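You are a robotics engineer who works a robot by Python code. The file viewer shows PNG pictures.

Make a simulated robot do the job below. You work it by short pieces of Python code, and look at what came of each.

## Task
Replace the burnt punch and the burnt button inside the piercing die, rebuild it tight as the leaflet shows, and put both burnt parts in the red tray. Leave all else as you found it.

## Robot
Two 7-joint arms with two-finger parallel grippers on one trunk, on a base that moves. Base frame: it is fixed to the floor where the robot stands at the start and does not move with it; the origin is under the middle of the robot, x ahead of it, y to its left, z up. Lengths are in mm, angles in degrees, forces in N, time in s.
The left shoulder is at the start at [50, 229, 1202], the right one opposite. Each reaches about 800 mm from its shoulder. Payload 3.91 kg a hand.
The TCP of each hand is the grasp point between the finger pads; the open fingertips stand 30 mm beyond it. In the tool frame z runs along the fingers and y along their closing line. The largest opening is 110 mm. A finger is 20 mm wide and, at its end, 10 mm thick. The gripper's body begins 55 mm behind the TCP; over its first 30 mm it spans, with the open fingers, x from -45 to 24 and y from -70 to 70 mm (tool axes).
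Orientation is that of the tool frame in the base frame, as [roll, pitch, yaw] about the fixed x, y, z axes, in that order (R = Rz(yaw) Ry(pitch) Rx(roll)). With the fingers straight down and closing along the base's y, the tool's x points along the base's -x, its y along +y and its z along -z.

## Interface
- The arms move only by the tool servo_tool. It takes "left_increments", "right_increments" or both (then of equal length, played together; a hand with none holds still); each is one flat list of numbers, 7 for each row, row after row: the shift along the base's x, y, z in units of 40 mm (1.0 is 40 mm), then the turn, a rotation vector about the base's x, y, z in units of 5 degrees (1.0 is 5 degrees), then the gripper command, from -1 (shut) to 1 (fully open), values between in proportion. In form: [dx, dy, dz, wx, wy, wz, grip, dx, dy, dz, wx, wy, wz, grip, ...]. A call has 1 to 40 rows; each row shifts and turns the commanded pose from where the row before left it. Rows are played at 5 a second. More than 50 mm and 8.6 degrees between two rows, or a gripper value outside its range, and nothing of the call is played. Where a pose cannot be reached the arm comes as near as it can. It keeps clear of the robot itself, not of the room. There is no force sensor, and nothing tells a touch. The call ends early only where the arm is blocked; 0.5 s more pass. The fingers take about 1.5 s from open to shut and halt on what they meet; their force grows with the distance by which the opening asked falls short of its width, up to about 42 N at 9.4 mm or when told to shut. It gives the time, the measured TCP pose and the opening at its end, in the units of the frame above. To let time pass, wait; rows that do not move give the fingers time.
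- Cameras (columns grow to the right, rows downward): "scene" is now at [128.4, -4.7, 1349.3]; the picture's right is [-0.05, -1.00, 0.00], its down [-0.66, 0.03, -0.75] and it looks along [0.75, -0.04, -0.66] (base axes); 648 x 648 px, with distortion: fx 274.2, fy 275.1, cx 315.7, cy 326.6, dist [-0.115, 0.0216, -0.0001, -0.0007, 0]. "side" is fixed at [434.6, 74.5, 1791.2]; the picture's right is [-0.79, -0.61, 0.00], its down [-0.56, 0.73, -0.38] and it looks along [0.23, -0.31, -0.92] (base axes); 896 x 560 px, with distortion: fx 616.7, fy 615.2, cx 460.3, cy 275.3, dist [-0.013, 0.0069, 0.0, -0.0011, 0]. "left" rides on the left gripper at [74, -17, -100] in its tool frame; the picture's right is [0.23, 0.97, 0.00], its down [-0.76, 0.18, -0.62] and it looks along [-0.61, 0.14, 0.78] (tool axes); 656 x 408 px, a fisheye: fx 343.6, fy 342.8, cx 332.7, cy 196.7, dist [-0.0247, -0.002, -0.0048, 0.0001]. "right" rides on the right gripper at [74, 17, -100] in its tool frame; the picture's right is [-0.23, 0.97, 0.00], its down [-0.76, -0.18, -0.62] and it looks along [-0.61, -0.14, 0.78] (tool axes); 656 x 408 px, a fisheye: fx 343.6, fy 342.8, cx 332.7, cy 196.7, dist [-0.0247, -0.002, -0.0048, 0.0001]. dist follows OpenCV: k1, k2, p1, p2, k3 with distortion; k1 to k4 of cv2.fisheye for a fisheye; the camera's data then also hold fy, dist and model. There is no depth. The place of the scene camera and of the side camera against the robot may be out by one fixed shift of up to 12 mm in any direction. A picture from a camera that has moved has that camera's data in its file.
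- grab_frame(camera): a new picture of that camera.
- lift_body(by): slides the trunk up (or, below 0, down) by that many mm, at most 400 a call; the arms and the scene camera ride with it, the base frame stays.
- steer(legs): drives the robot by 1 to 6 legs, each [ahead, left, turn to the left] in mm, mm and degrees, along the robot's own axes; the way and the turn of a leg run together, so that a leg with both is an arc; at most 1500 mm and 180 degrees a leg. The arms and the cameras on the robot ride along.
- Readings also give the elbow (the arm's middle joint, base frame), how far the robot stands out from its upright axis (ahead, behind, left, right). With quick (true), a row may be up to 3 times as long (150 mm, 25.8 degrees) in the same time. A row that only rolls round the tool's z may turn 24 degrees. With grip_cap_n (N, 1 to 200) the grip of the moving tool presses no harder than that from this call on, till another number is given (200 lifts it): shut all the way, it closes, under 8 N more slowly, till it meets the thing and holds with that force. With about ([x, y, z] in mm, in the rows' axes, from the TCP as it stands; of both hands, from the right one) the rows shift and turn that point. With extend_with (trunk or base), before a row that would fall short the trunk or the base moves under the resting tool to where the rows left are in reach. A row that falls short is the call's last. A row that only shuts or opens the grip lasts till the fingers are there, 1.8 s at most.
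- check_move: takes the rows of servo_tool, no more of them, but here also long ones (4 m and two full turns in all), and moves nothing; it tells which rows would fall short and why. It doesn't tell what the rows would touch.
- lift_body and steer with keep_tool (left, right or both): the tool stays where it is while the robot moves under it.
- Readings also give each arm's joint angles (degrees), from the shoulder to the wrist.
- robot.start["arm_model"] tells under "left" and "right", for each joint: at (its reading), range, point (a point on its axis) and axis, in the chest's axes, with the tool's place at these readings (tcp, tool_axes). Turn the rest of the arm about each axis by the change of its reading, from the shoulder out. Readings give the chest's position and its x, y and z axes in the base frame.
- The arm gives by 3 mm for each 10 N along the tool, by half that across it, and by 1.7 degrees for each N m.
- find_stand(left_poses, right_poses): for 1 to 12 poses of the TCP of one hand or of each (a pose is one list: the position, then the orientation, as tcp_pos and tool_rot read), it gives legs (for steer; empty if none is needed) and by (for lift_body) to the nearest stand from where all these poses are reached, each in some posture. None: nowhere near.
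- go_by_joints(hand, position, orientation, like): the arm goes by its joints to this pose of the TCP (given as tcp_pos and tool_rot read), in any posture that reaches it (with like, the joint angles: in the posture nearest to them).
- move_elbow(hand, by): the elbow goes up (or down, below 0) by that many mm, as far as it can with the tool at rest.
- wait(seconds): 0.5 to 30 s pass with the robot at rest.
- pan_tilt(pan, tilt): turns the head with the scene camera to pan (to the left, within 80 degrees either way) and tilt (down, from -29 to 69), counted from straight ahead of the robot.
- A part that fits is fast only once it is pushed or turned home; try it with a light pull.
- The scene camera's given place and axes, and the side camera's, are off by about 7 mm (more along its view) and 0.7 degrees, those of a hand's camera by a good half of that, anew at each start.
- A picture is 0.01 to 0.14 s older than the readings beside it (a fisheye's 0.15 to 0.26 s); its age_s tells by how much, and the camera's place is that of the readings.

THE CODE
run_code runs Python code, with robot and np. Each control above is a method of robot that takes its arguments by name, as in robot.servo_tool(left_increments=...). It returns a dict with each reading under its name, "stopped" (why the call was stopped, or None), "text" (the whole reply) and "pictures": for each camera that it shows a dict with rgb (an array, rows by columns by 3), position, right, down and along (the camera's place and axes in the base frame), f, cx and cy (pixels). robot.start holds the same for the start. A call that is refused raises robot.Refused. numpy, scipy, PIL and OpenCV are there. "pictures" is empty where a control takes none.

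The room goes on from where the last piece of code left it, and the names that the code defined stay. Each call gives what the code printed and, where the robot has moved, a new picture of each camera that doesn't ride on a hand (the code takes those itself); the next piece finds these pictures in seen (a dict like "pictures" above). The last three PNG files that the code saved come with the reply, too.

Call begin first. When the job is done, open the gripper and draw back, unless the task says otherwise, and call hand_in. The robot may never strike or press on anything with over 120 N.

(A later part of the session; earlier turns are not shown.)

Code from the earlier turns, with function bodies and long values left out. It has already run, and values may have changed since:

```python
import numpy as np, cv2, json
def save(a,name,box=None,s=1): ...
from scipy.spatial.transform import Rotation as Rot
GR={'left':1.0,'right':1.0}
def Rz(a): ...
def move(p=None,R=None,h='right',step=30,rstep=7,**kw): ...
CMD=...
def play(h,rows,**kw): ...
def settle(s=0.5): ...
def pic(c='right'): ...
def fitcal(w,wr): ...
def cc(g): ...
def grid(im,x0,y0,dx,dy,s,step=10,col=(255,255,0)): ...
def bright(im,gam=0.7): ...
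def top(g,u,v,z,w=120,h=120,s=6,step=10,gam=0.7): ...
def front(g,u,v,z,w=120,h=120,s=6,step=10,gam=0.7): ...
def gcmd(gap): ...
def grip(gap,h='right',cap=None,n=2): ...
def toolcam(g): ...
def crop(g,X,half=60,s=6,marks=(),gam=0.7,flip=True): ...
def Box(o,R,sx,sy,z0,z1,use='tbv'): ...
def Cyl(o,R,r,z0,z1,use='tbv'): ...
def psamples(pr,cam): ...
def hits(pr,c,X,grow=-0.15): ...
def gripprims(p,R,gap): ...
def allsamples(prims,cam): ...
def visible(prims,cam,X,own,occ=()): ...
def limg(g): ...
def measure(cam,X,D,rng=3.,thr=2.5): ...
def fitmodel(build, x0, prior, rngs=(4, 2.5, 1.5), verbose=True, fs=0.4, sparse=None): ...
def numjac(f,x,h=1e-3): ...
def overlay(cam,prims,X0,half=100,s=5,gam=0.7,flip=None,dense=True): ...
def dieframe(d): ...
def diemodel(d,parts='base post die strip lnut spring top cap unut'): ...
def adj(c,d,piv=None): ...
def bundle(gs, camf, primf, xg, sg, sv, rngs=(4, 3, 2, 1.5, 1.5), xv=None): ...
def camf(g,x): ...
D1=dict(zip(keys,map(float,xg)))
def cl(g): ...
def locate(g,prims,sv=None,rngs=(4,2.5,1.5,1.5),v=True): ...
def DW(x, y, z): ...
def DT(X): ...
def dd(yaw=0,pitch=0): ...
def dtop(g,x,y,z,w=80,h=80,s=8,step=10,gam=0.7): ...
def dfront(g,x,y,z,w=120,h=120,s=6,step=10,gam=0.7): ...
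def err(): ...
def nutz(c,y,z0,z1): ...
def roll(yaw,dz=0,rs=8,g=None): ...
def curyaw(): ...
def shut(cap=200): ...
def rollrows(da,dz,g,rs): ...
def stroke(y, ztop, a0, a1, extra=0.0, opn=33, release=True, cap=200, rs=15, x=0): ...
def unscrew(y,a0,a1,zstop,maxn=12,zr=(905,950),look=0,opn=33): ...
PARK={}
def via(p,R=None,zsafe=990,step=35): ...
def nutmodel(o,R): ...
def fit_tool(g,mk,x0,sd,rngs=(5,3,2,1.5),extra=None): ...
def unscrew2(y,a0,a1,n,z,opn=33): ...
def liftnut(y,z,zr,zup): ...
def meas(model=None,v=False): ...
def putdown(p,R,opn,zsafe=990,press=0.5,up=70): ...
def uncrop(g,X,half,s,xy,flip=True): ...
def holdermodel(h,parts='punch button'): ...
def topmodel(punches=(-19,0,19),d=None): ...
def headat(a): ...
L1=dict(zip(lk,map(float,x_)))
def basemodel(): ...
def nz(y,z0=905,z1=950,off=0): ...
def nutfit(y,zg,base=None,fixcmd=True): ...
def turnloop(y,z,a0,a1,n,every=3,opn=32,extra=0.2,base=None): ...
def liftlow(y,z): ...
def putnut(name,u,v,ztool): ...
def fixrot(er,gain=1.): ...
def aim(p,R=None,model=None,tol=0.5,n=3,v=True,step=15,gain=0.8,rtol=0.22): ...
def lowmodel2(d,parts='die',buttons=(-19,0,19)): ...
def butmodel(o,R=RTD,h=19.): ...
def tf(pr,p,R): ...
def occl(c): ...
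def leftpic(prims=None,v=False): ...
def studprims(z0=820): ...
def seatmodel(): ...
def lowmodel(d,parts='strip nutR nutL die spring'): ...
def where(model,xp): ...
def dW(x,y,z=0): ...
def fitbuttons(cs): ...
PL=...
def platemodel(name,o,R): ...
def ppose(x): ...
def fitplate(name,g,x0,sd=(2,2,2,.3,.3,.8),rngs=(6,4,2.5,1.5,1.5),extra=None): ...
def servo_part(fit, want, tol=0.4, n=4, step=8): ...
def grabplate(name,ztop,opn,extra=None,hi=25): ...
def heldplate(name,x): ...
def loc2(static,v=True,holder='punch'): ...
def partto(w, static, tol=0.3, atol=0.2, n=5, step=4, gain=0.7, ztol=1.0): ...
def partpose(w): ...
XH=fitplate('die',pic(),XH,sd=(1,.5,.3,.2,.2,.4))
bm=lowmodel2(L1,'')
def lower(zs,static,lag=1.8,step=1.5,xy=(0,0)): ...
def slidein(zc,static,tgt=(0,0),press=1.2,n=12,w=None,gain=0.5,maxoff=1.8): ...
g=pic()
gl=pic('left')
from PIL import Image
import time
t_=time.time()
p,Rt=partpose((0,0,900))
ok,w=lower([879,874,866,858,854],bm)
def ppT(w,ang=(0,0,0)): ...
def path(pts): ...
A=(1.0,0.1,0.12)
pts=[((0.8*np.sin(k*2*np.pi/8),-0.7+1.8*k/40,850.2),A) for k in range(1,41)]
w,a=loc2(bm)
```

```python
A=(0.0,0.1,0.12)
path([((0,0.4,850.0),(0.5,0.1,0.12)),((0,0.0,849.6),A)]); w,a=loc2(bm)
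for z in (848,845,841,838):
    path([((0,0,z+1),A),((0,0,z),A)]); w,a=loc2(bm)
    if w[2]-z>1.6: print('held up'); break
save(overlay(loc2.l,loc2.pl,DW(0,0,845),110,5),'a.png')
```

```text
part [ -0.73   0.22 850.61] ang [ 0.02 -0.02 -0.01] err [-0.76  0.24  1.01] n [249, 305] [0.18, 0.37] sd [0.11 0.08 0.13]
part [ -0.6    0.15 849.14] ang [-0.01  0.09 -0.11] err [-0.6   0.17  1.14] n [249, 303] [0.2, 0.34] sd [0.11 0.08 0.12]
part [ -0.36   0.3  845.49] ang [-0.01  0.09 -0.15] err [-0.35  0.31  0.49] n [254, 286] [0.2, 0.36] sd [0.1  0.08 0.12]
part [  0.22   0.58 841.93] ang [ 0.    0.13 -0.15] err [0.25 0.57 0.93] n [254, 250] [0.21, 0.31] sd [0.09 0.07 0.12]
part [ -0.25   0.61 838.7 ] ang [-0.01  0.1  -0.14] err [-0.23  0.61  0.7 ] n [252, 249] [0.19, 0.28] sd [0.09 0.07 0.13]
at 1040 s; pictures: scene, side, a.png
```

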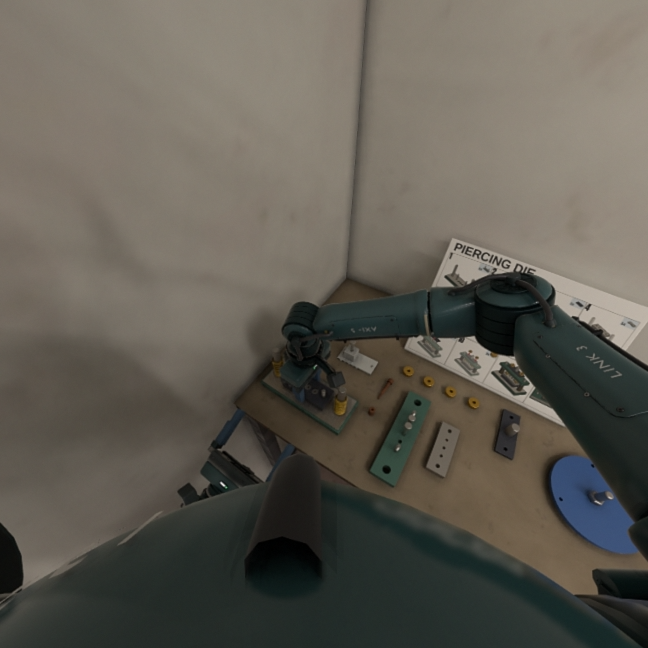

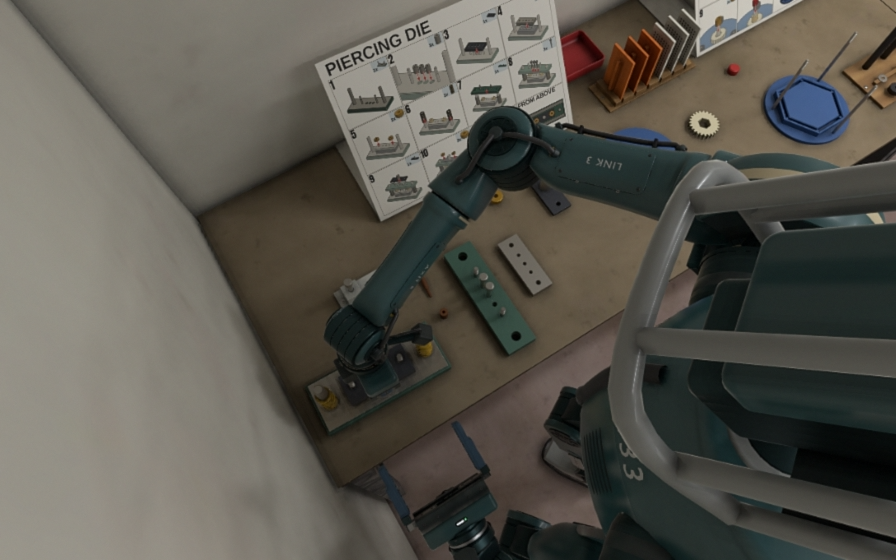

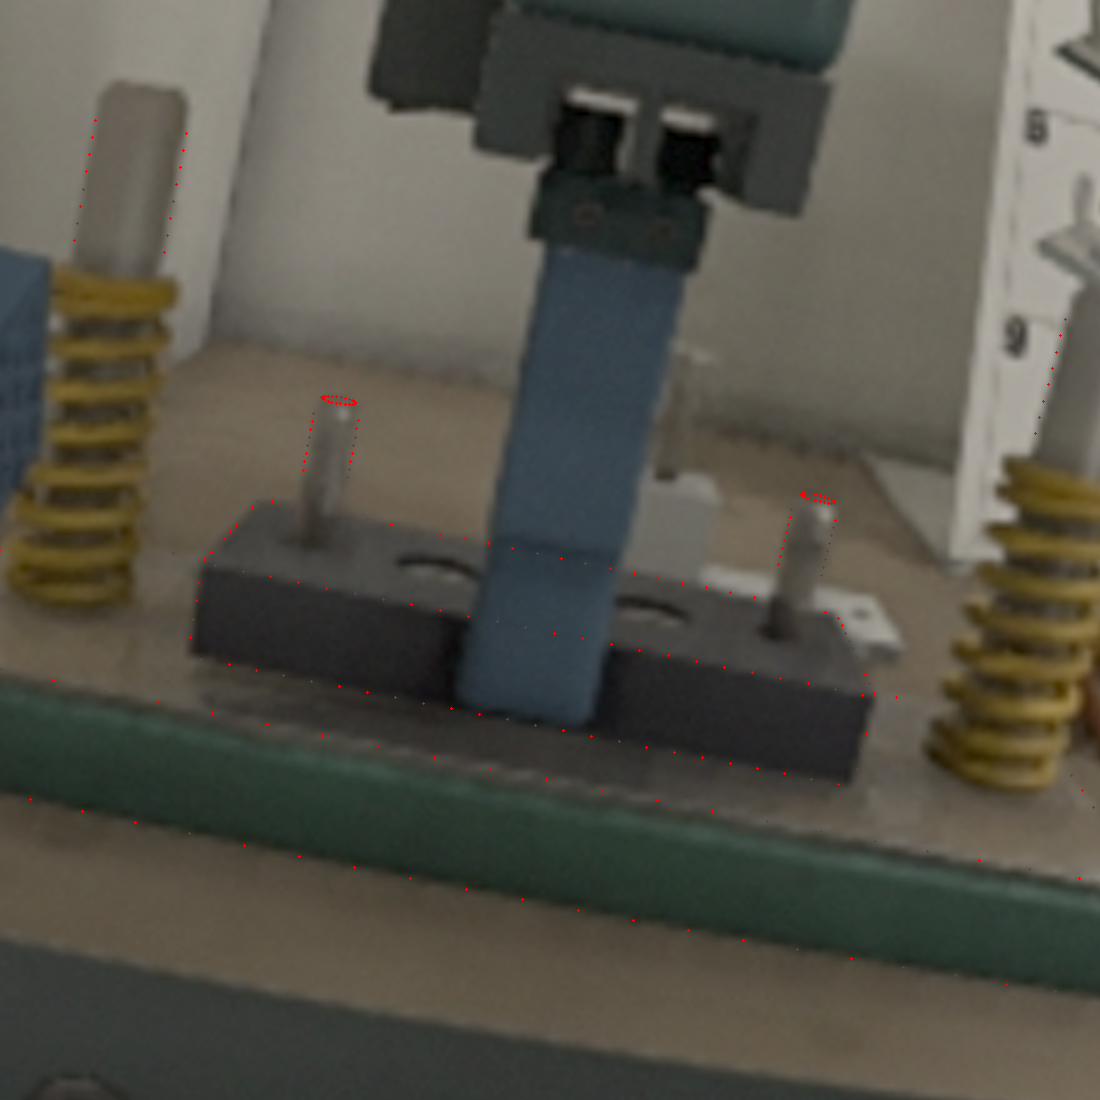

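```python
CMD['right'][0]=CMD['right'][0]+0.7*loc2.e
path([((0,0,837.2),A)]); w,a=loc2(bm)
CMD['right'][0]=CMD['right'][0]+0.5*loc2.e
path([((0,0,836.3),A),((0,0,835.4),A)]); w,a=loc2(bm)
grip(62); HELD=[]
move(CMD['right'][0]+[0,0,45],None,step=12); settle()
LSTATE='die'
c=meas(lowmodel2(L1,'die'),True)
save(overlay(c,lowmodel2(L1,'die'),DW(0,0,836),130,5),'a.png')
gl=leftpic(lowmodel2(L1,'die')); save(overlay(gl,lowmodel2(L1,'die'),DW(0,0,845),110,5),'b.png')
```

```text
part [  0.08   0.61 837.53] ang [-0.01  0.09 -0.16] err [0.1  0.62 0.33] n [253, 246] [0.23, 0.28] sd [0.09 0.07 0.12]
part [ -0.55   0.23 836.4 ] ang [ 0.   -0.   -0.13] err [-0.58  0.25  1.  ] n [251, 244] [0.2, 0.31] sd [0.09 0.07 0.13]
tcp(die) [ -1.04  -0.8  898.44] err [-1.11 -1.38 -0.15] [ 0.05 -0.17 -0.22] [251] [0.37] gap 62.0
at 1045 s; pictures: scene, side, a.png, b.png
```

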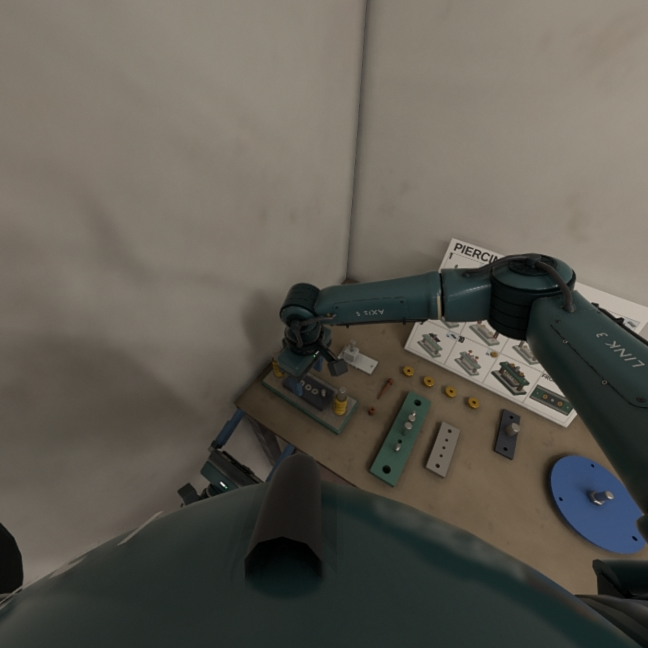

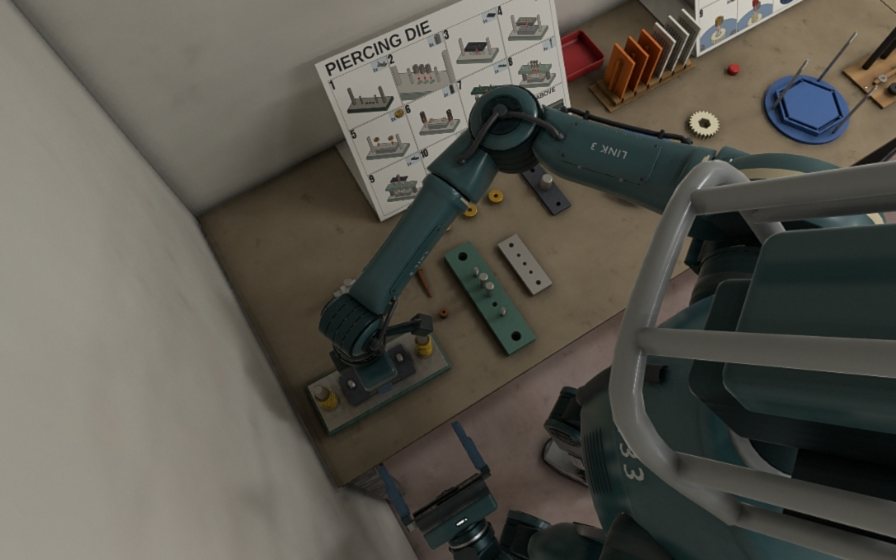

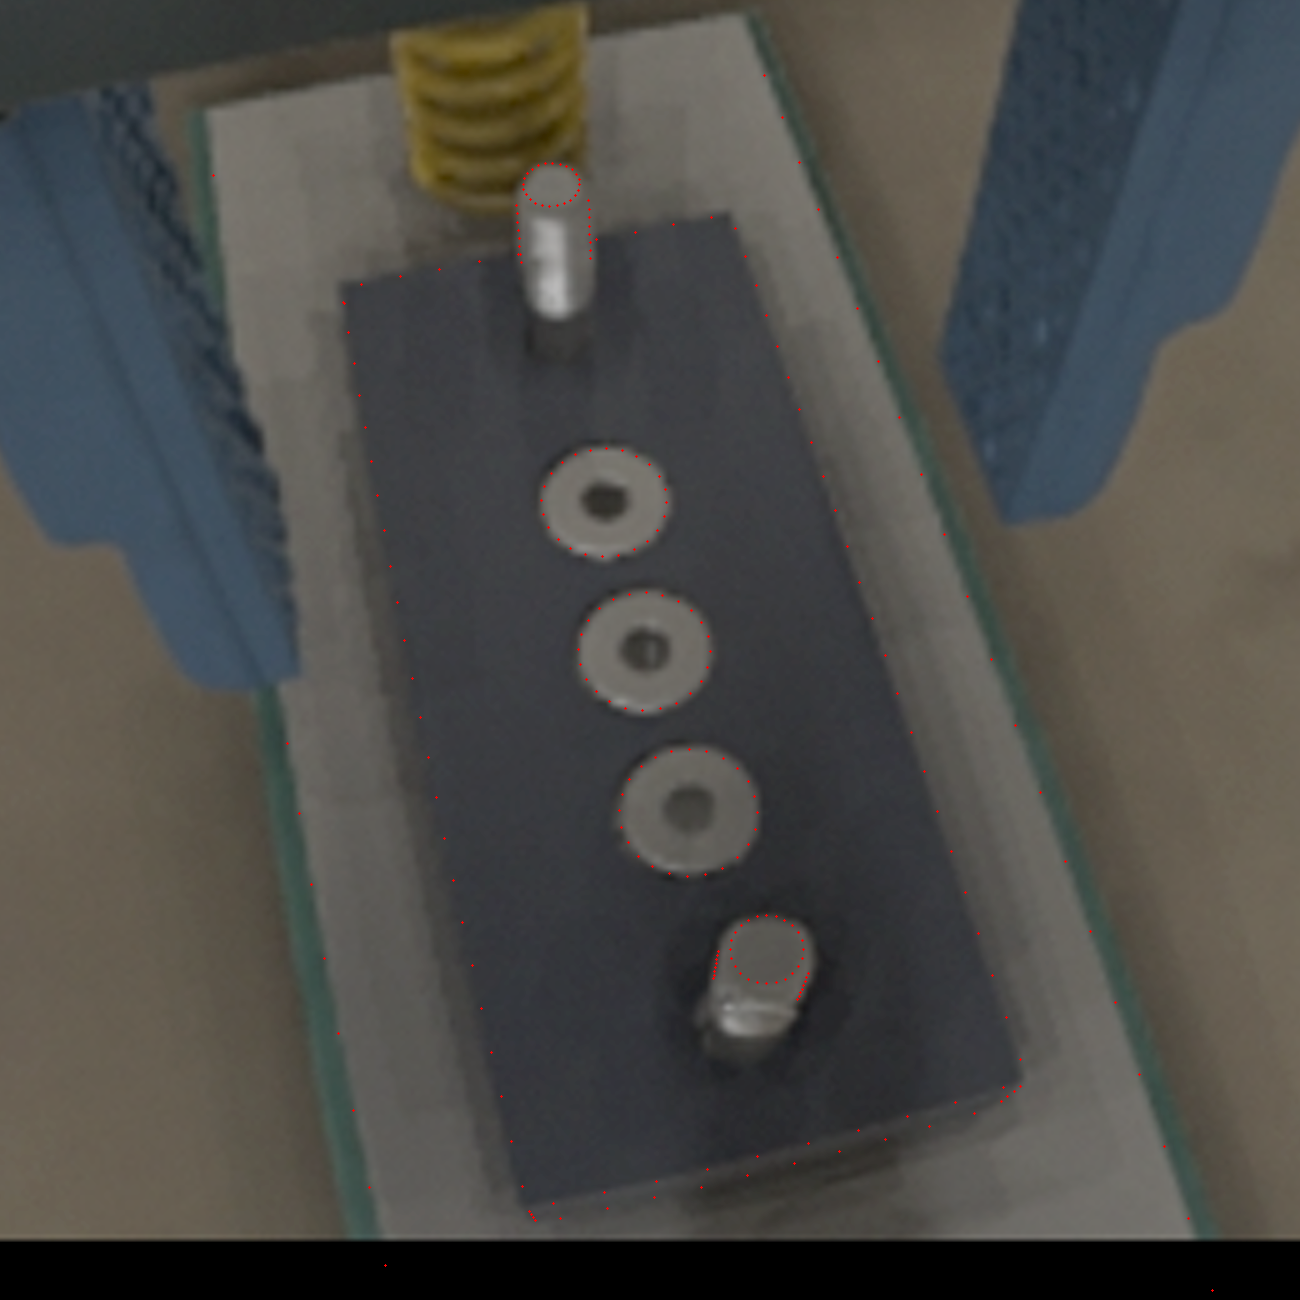

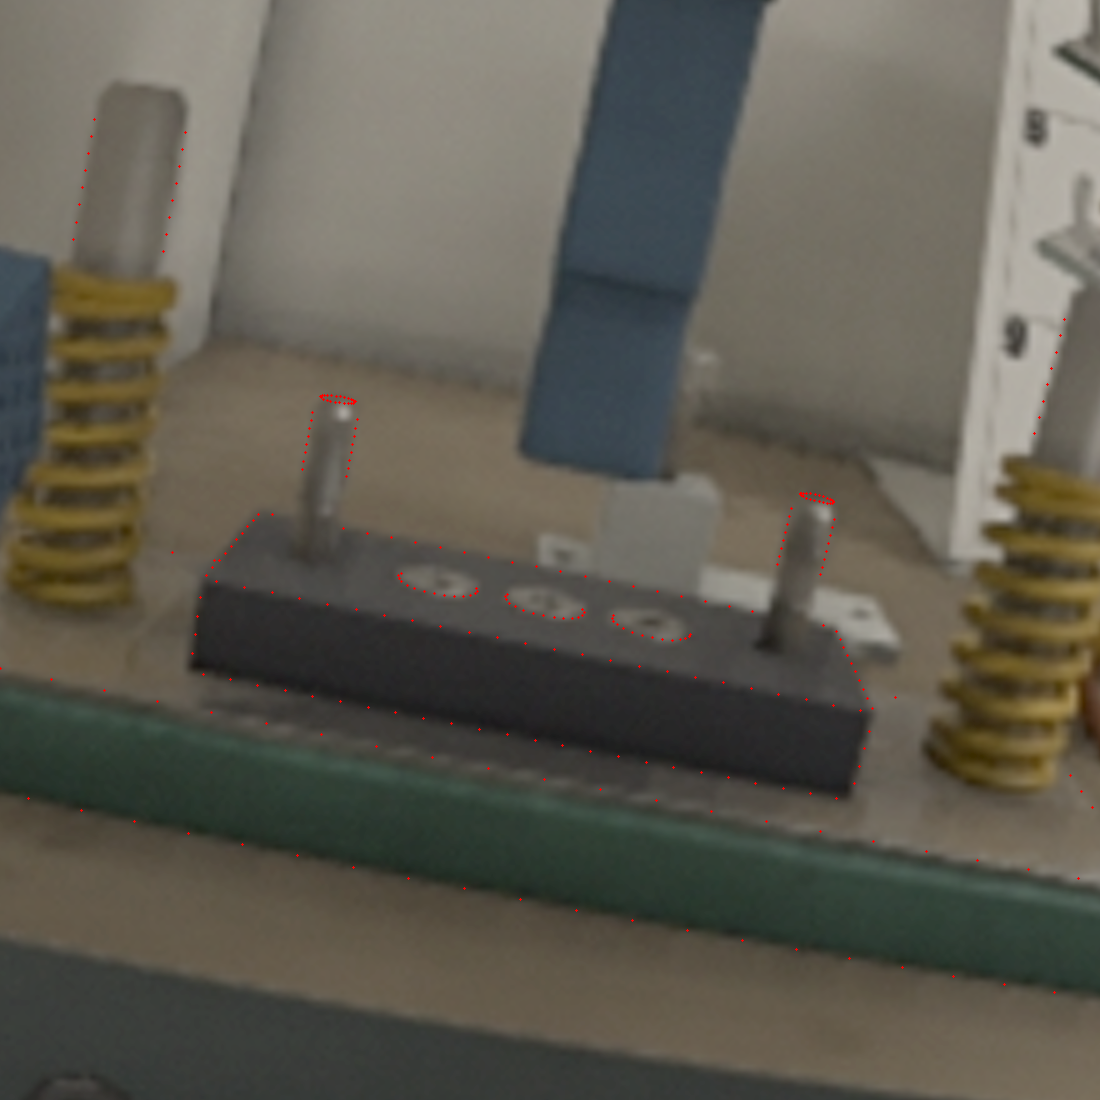

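```python
p,R=PARK['strip']
grip(52)
via(p+[0,0,90],R,zsafe=975)
x=grabplate('strip',21,52)
print(x)
save(overlay(fitplate.c,fitplate.m,np.array([0,0,21.]),150,4),'a.png')
```

```text
part in tool [ 0.04  0.27 45.44  0.    0.01 -0.24] [0.19]
  part in tool [ 0.62 -0.48 22.49  0.   -0.01 -0.22] [0.21]
  part in tool [-0.12 -0.02 21.38  0.   -0.01 -0.21] [0.22]
[-0.12 -0.02 21.38  0.   -0.01 -0.21]
at 1058 s; pictures: scene, side, a.png
```

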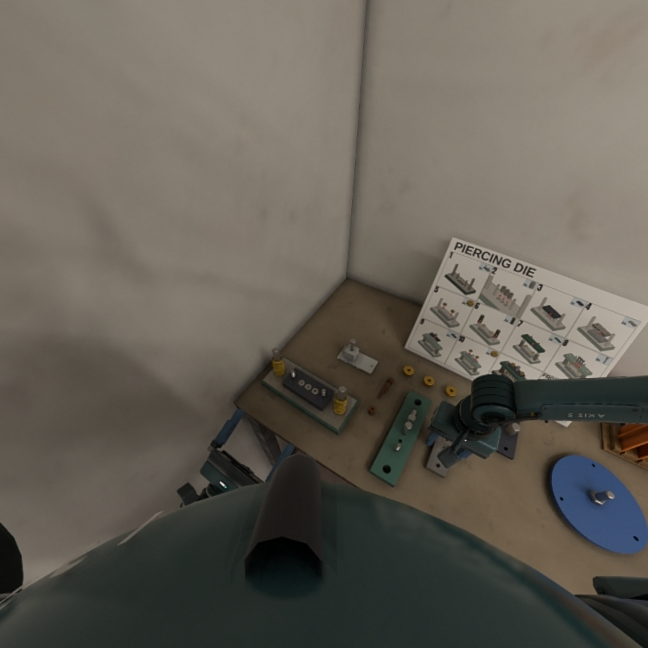

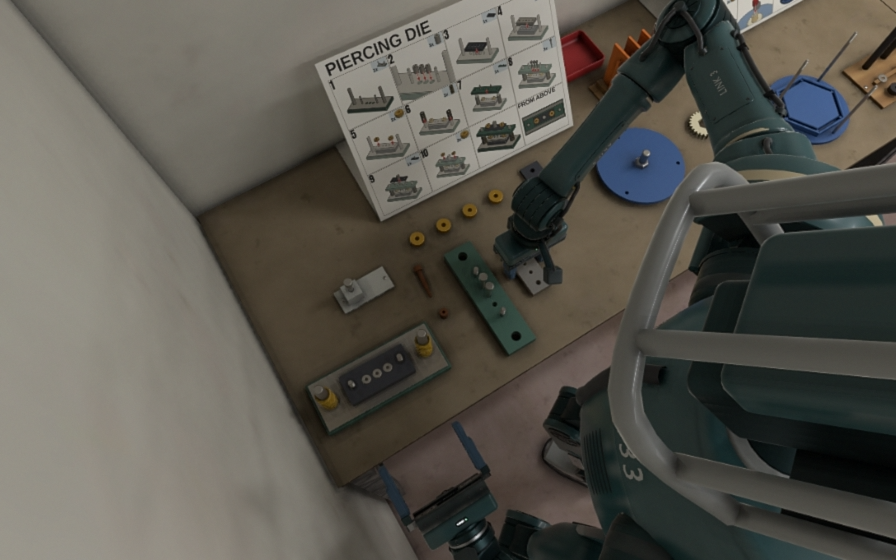

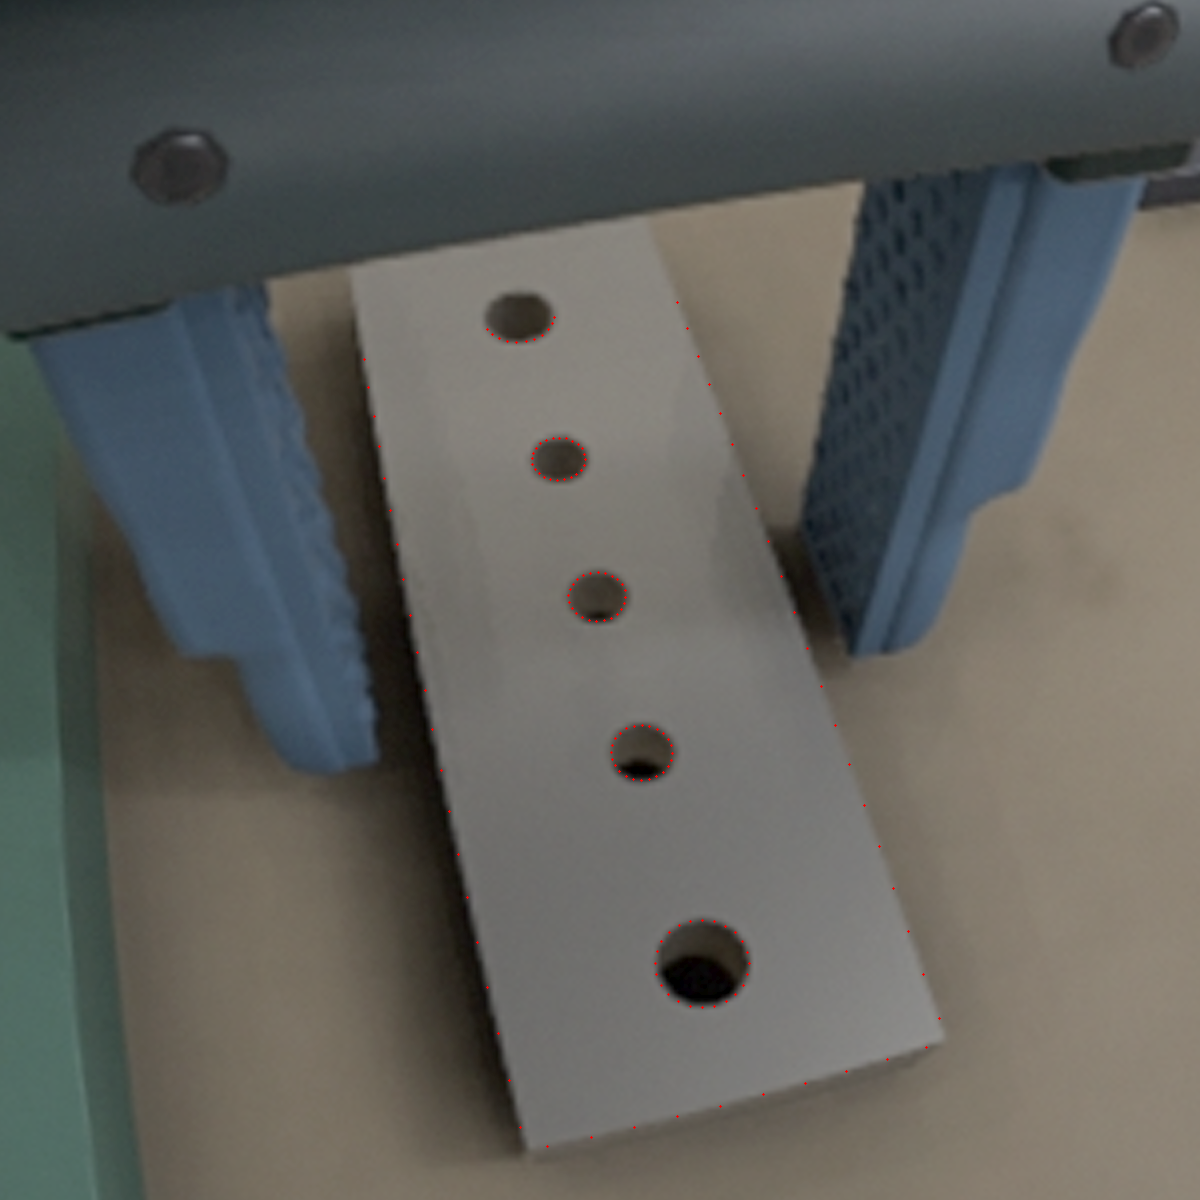

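```python
print(shut(200))
move(CMD['right'][0]+[0,0,8],None,step=4); move(CMD['right'][0]+[0,0,60],None,step=20); settle()
XH=fitplate('strip',pic(),[0,0,21.2,0,0,0],sd=(2,2,1,.3,.3,.8)); print(XH,bundle.med)
HELD=heldplate('strip',XH)
bm=lowmodel2(L1,'die')
p,Rt=partpose((0,0,950)); via(p,Rt,zsafe=975)
settle(); XH2=fitplate('strip',pic(),XH,sd=(1,1,1,.3,.3,.8)); print(XH2,bundle.med)
XH=0.5*(XH+XH2); HELD=heldplate('strip',XH)
p,Rt=partpose((0,0,900)); move(p,Rt,step=12)
w,a=partto((0,0,882),bm,tol=0.3)
save(overlay(loc2.l,loc2.pl,DW(0,0,860),110,5),'a.png')
```

```text
39.8
[-0.22  0.01 21.71 -0.01 -0.21 -0.26] [0.2]
[-0.27 -0.01 21.8  -0.03 -0.31 -0.22] [0.19]
part [  0.04   0.87 880.79] ang [-0.22 -0.04  0.18] err [ 0.05  0.95 -1.21] n [253, 334] [0.21, 0.31] sd [0.16 0.15 0.13]
part [  0.85   0.15 881.81] ang [-0.24 -0.05  0.15] err [ 0.84  0.22 -0.19] n [255, 353] [0.19, 0.34] sd [0.16 0.13 0.13]
part [ -0.09   0.01 881.45] ang [ 0.14 -0.11 -0.14] err [-0.14 -0.04 -0.55] n [254, 350] [0.2, 0.35] sd [0.16 0.14 0.13]
at 1072 s; pictures: scene, side, a.png
```

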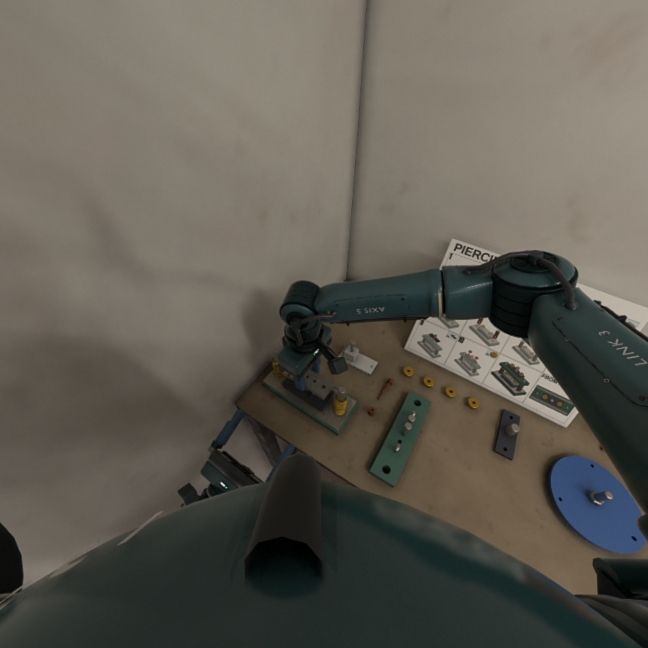

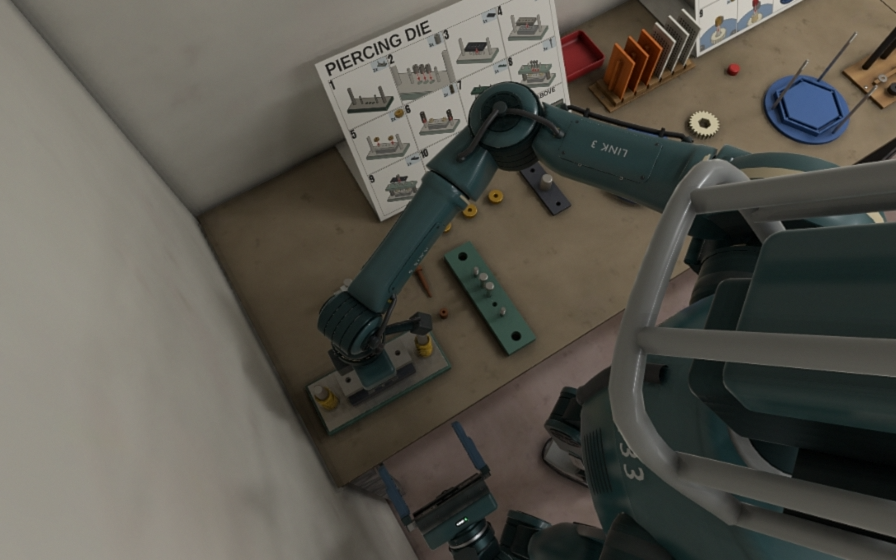

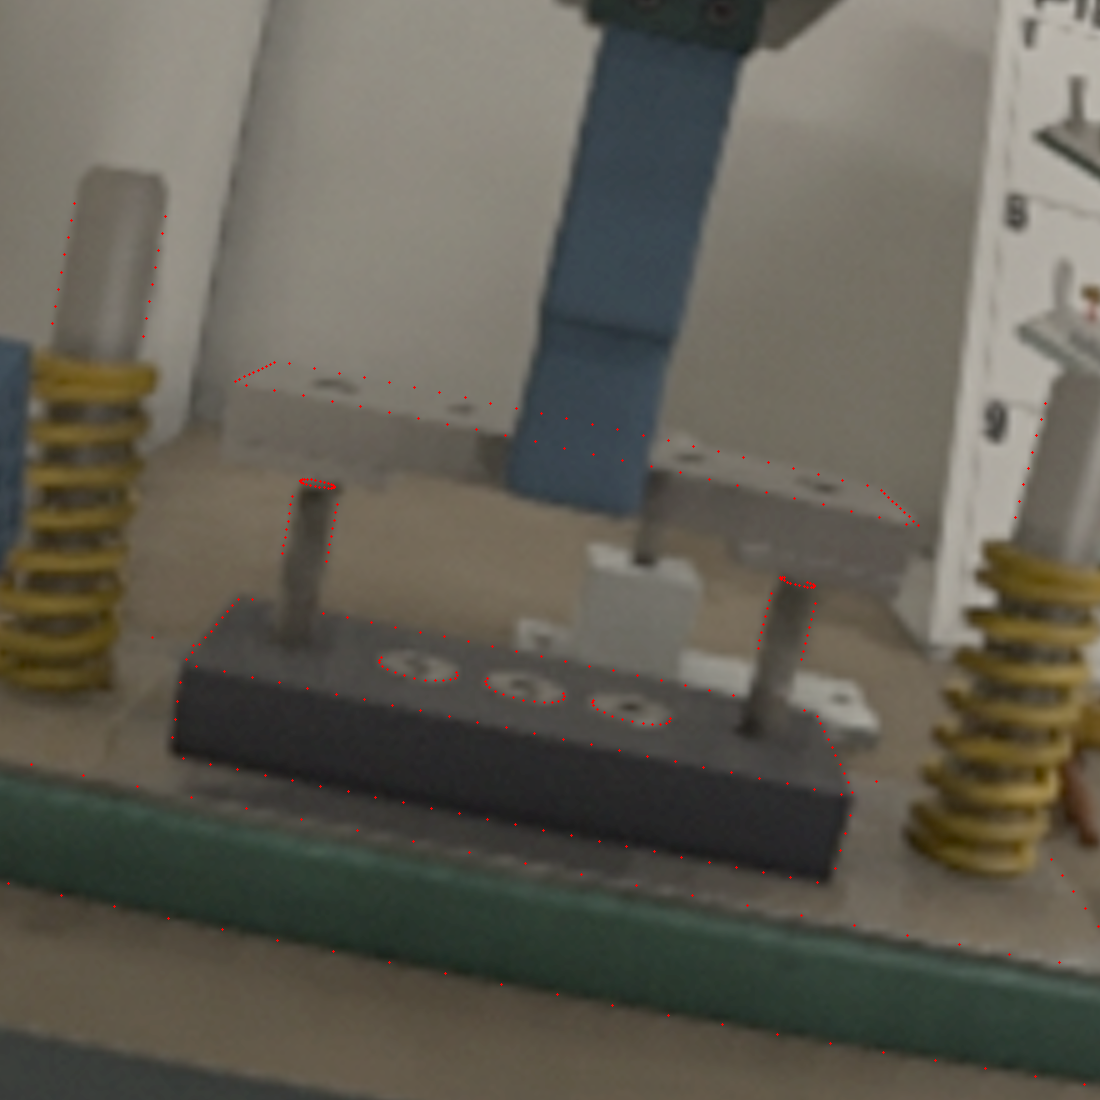

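```python
ok,w=lower([877,873,866,858,853],bm)
print(ok,w)
if ok: w,a=partto((0,0,851),bm,tol=0.25,step=1,n=4)
save(overlay(loc2.l,loc2.pl,DW(0,0,850),110,5),'a.png')
```

```text
part [ -0.91  -0.38 877.26] ang [ 0.13 -0.09 -0.12] err [-0.96 -0.41  0.26] n [256, 309] [0.18, 0.3] sd [0.15 0.13 0.13]
part [ -0.58  -0.39 873.16] ang [ 0.14 -0.12 -0.13] err [-0.64 -0.43  0.16] n [252, 301] [0.19, 0.26] sd [0.15 0.13 0.13]
part [ -0.46  -0.68 866.22] ang [ 0.16 -0.1  -0.14] err [-0.52 -0.72  0.22] n [254, 287] [0.21, 0.26] sd [0.14 0.12 0.13]
part [ -0.12  -0.75 858.56] ang [ 0.11 -0.1  -0.18] err [-0.18 -0.79  0.56] n [265, 325] [0.22, 0.27] sd [0.12 0.11 0.14]
part [  0.15  -0.69 854.09] ang [ 0.1  -0.09 -0.19] err [ 0.1  -0.73  1.09] n [270, 310] [0.2, 0.31] sd [0.11 0.08 0.14]
True [  0.15  -0.69 854.09]
part [ -0.63  -0.79 852.45] ang [ 0.12 -0.11 -0.19] err [-0.69 -0.82  1.45] n [284, 302] [0.2, 0.34] sd [0.1  0.08 0.14]
part [  0.36  -0.3  851.25] ang [ 0.11 -0.11 -0.18] err [ 0.31 -0.35  0.25] n [274, 301] [0.21, 0.36] sd [0.1  0.08 0.14]
part [  0.69   0.52 851.07] ang [ 0.07 -0.06 -0.16] err [0.68 0.48 0.07] n [291, 298] [0.22, 0.34] sd [0.09 0.07 0.14]
part [ -0.05  -0.14 849.86] ang [ 0.08 -0.06 -0.15] err [-0.08 -0.17 -1.14] n [293, 289] [0.22, 0.36] sd [0.09 0.08 0.14]
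at 1085 s; pictures: scene, side, a.png
```

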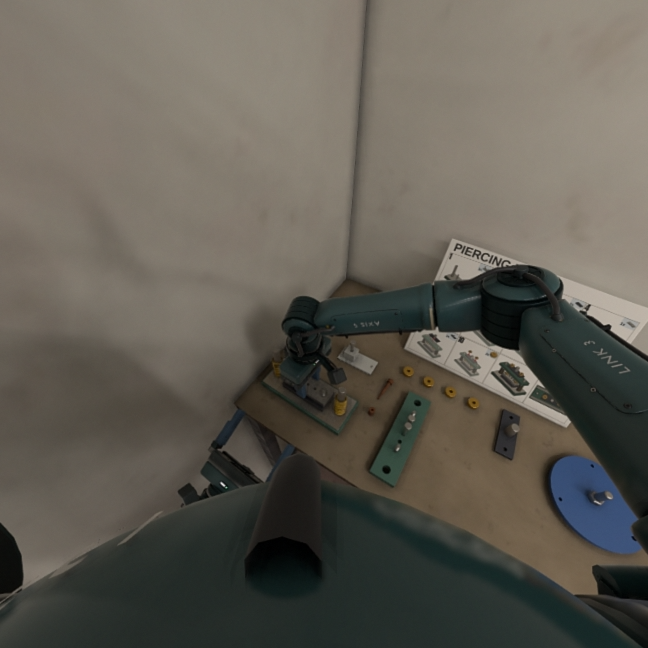

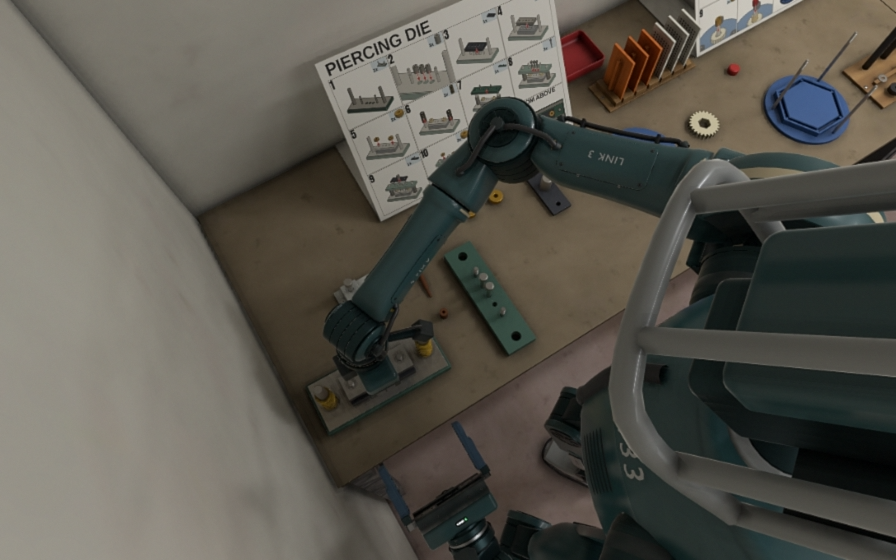

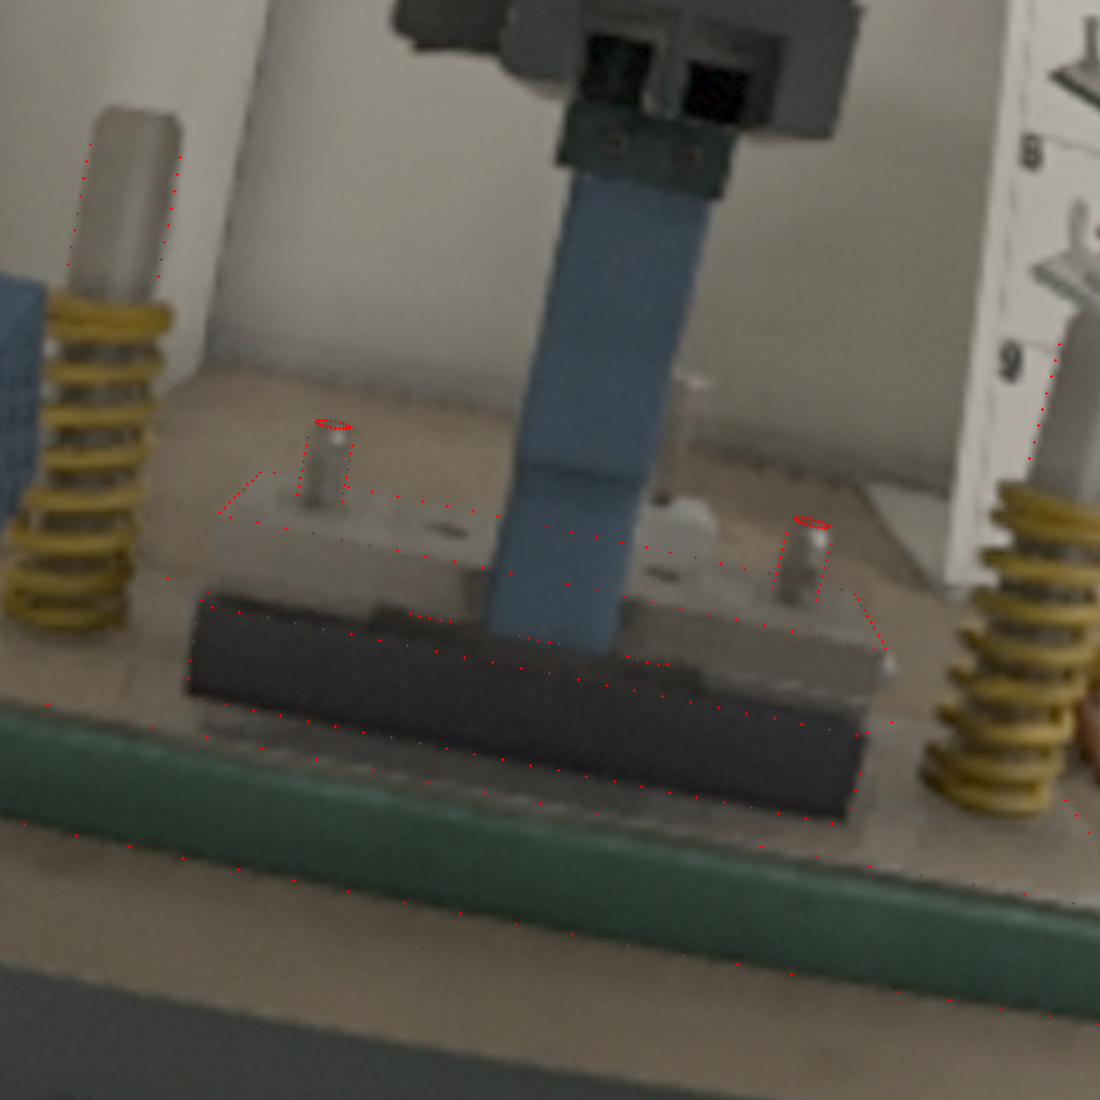

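```python
move(CMD['right'][0]-[0,0,0.9],None,step=1); w,a=loc2(bm)
grip(52); HELD=[]
move(CMD['right'][0]+[0,0,35],None,step=12); settle()
def fitstrip(cs,nuts=''):
    o,R=dieframe(L1)
    def mk(x):
        Rs=R@Rz(x[3]); oo=o+R@[x[0],x[1],x[2]]
        return lowmodel(L1,'die '+nuts)+[Box(oo,Rs,40,112,-13,0,'t')]+[Cyl(oo+Rs@[0,y,0],Rs,3.05,0,.02,'t') for y in(-19,0,19)]
    x,xv=bundle(cs,lambda g,x:g,lambda x,i:mk(x),[0,0,849.1,0],[1,1,1,.8],[[.7,.7,.7,.1,.1,.1]]*len(cs),(3,2,1.5,1.5)); fitstrip.c=[adj(c,v) for c,v in zip(cs,xv)]; fitstrip.m=mk(x); return x
LSTATE='die strip'
c1=meas(basemodel(),True); gl=leftpic(basemodel())
print(fitstrip([c1,gl]),bundle.med,bundle.sd[:4])
save(overlay(fitstrip.c[0],fitstrip.m,DW(0,0,846),130,5),'a.png')
```

```text
part [ -0.47   0.48 849.66] ang [ 0.04 -0.08 -0.15] err [-0.49  0.48 -0.44] n [297, 278] [0.24, 0.32] sd [0.09 0.08 0.14]
tcp(die) [  0.19   0.97 905.85] err [ 0.23  1.11 -1.01] [ 0.08 -0.18 -0.12] [298] [0.41] gap 51.6
[ -0.21   0.45 849.21  -0.07] [0.31, 0.31] [0.09 0.14 0.14 0.13]
at 1088 s; pictures: scene, side, a.png
```

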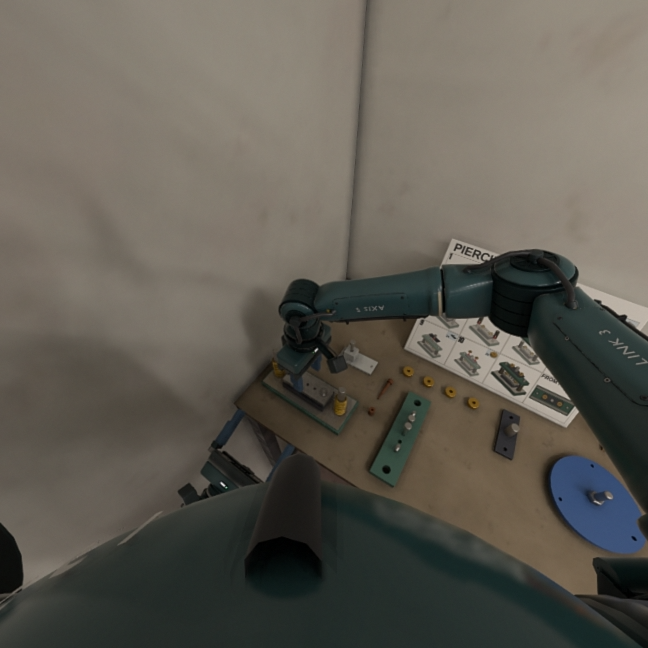

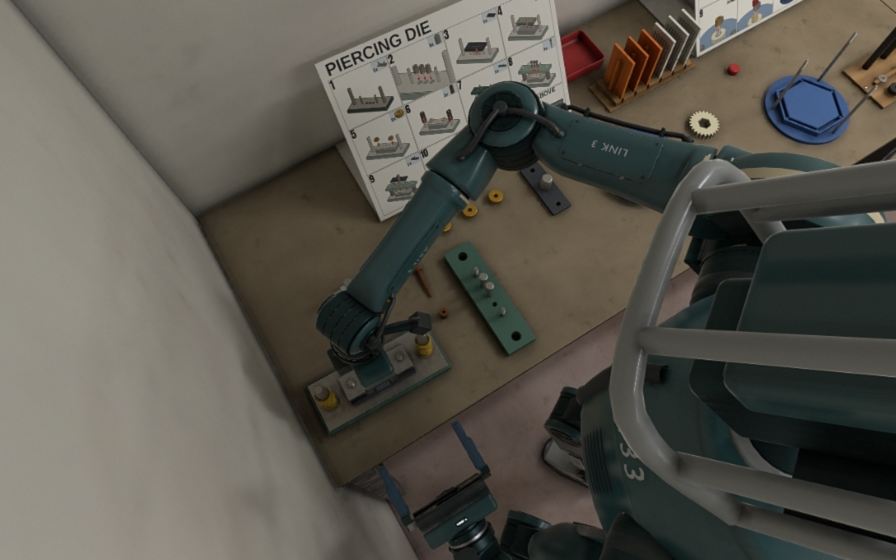

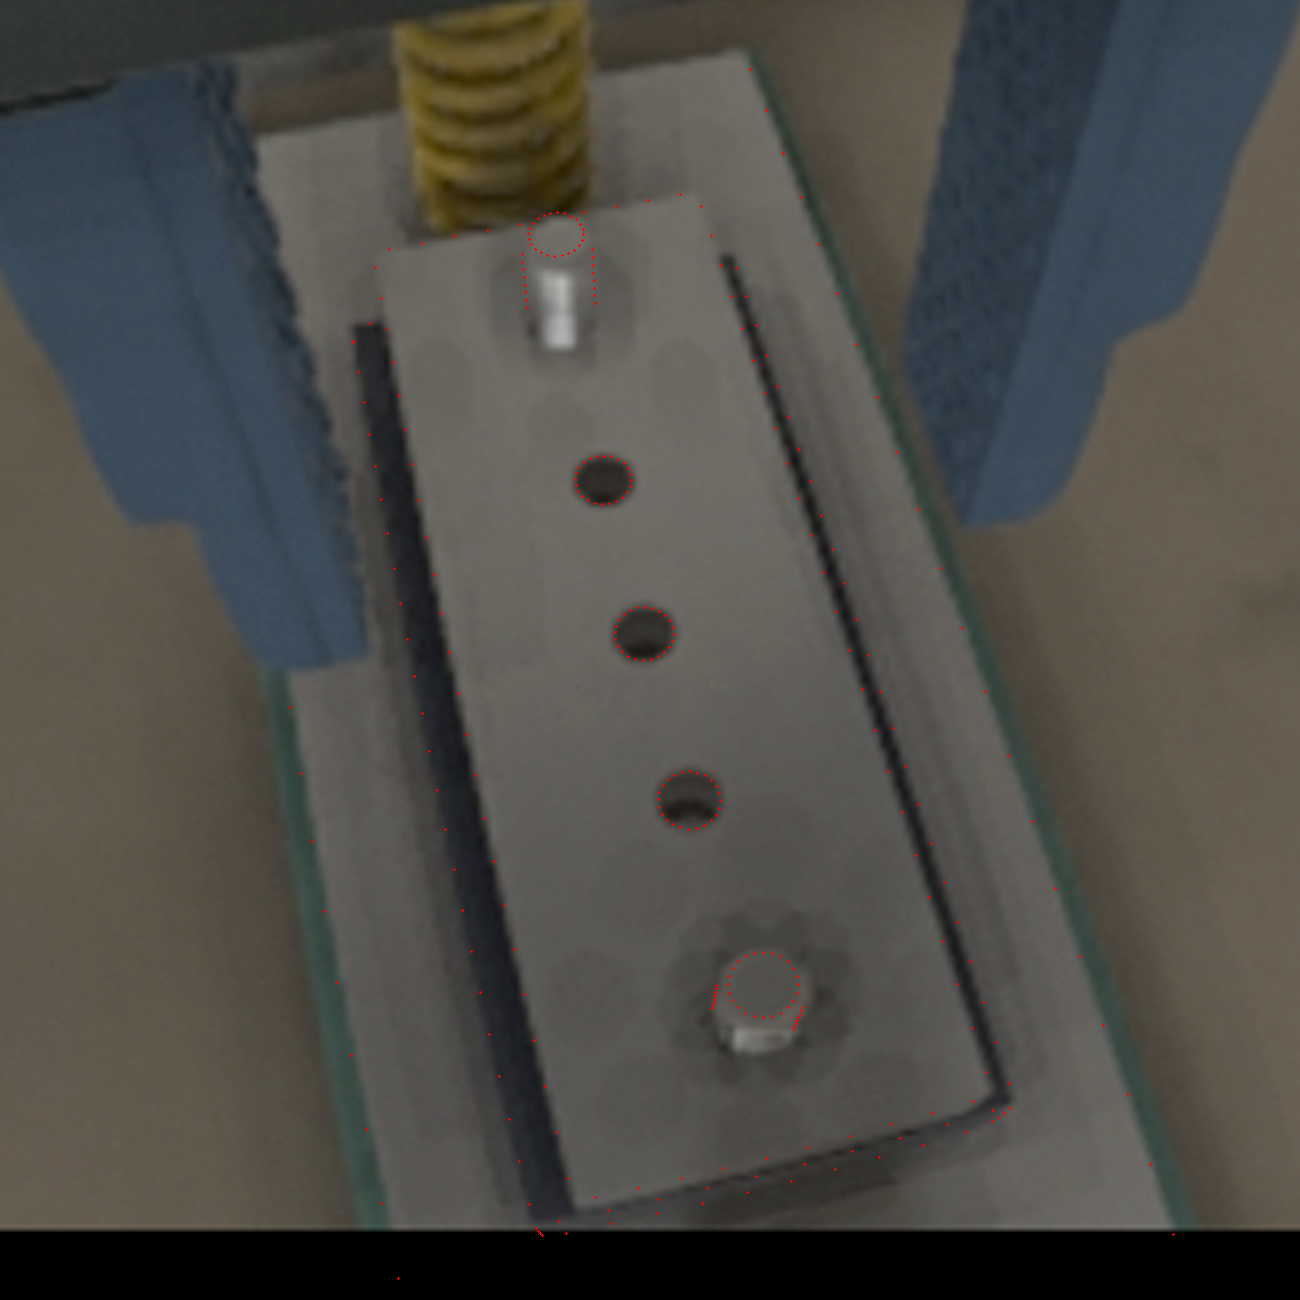

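```python
p,Rt=partpose((0,0,849.3))
aim(p+[0,0,8],Rt,basemodel(),tol=0.5,n=3)
aim(p,Rt,basemodel(),tol=0.4,n=3,step=4)
print(shut(200)); settle()
XH=fitplate('strip',pic(),XH,sd=(1,1,1,.3,.3,.8)); print(XH,bundle.med); HELD=heldplate('strip',XH)
for k in range(8):
    w,a=loc2(bm)
    if np.hypot(w[0],w[1])<0.22: break
    move(CMD['right'][0]-0.6*dW(w[0],w[1],0),None,step=1)
```

```text
aim 0 tcp(die) [ -0.17   0.33 878.89] err [-0.15  0.48 -0.17] [ 0.08 -0.12 -0.1 ]
aim 2 tcp(die) [ -0.29  -0.46 870.58] err [-0.29 -0.31 -0.48] [ 0.07 -0.2  -0.16]
39.9
[-0.87  0.08 22.02 -0.04 -0.06 -0.18] [0.23]
part [ -0.5    0.27 849.27] ang [-0.16 -0.06 -0.24] err [-0.47 -0.36  0.24] n [298, 272] [0.21, 0.38] sd [0.09 0.07 0.15]
part [  0.53  -0.11 849.36] ang [-0.15 -0.05 -0.18] err [ 0.26 -0.6   0.33] n [280, 270] [0.2, 0.36] sd [0.1  0.08 0.15]
part [  0.6  -0.1 849.4] ang [-0.15 -0.06 -0.16] err [ 0.64 -0.67  0.37] n [280, 275] [0.21, 0.39] sd [0.09 0.07 0.15]
part [ -0.21   0.01 849.31] ang [-0.13 -0.09 -0.26] err [ 0.18 -0.61  0.28] n [297, 271] [0.24, 0.34] sd [0.1  0.08 0.15]
at 1097 s; pictures: scene, side
```

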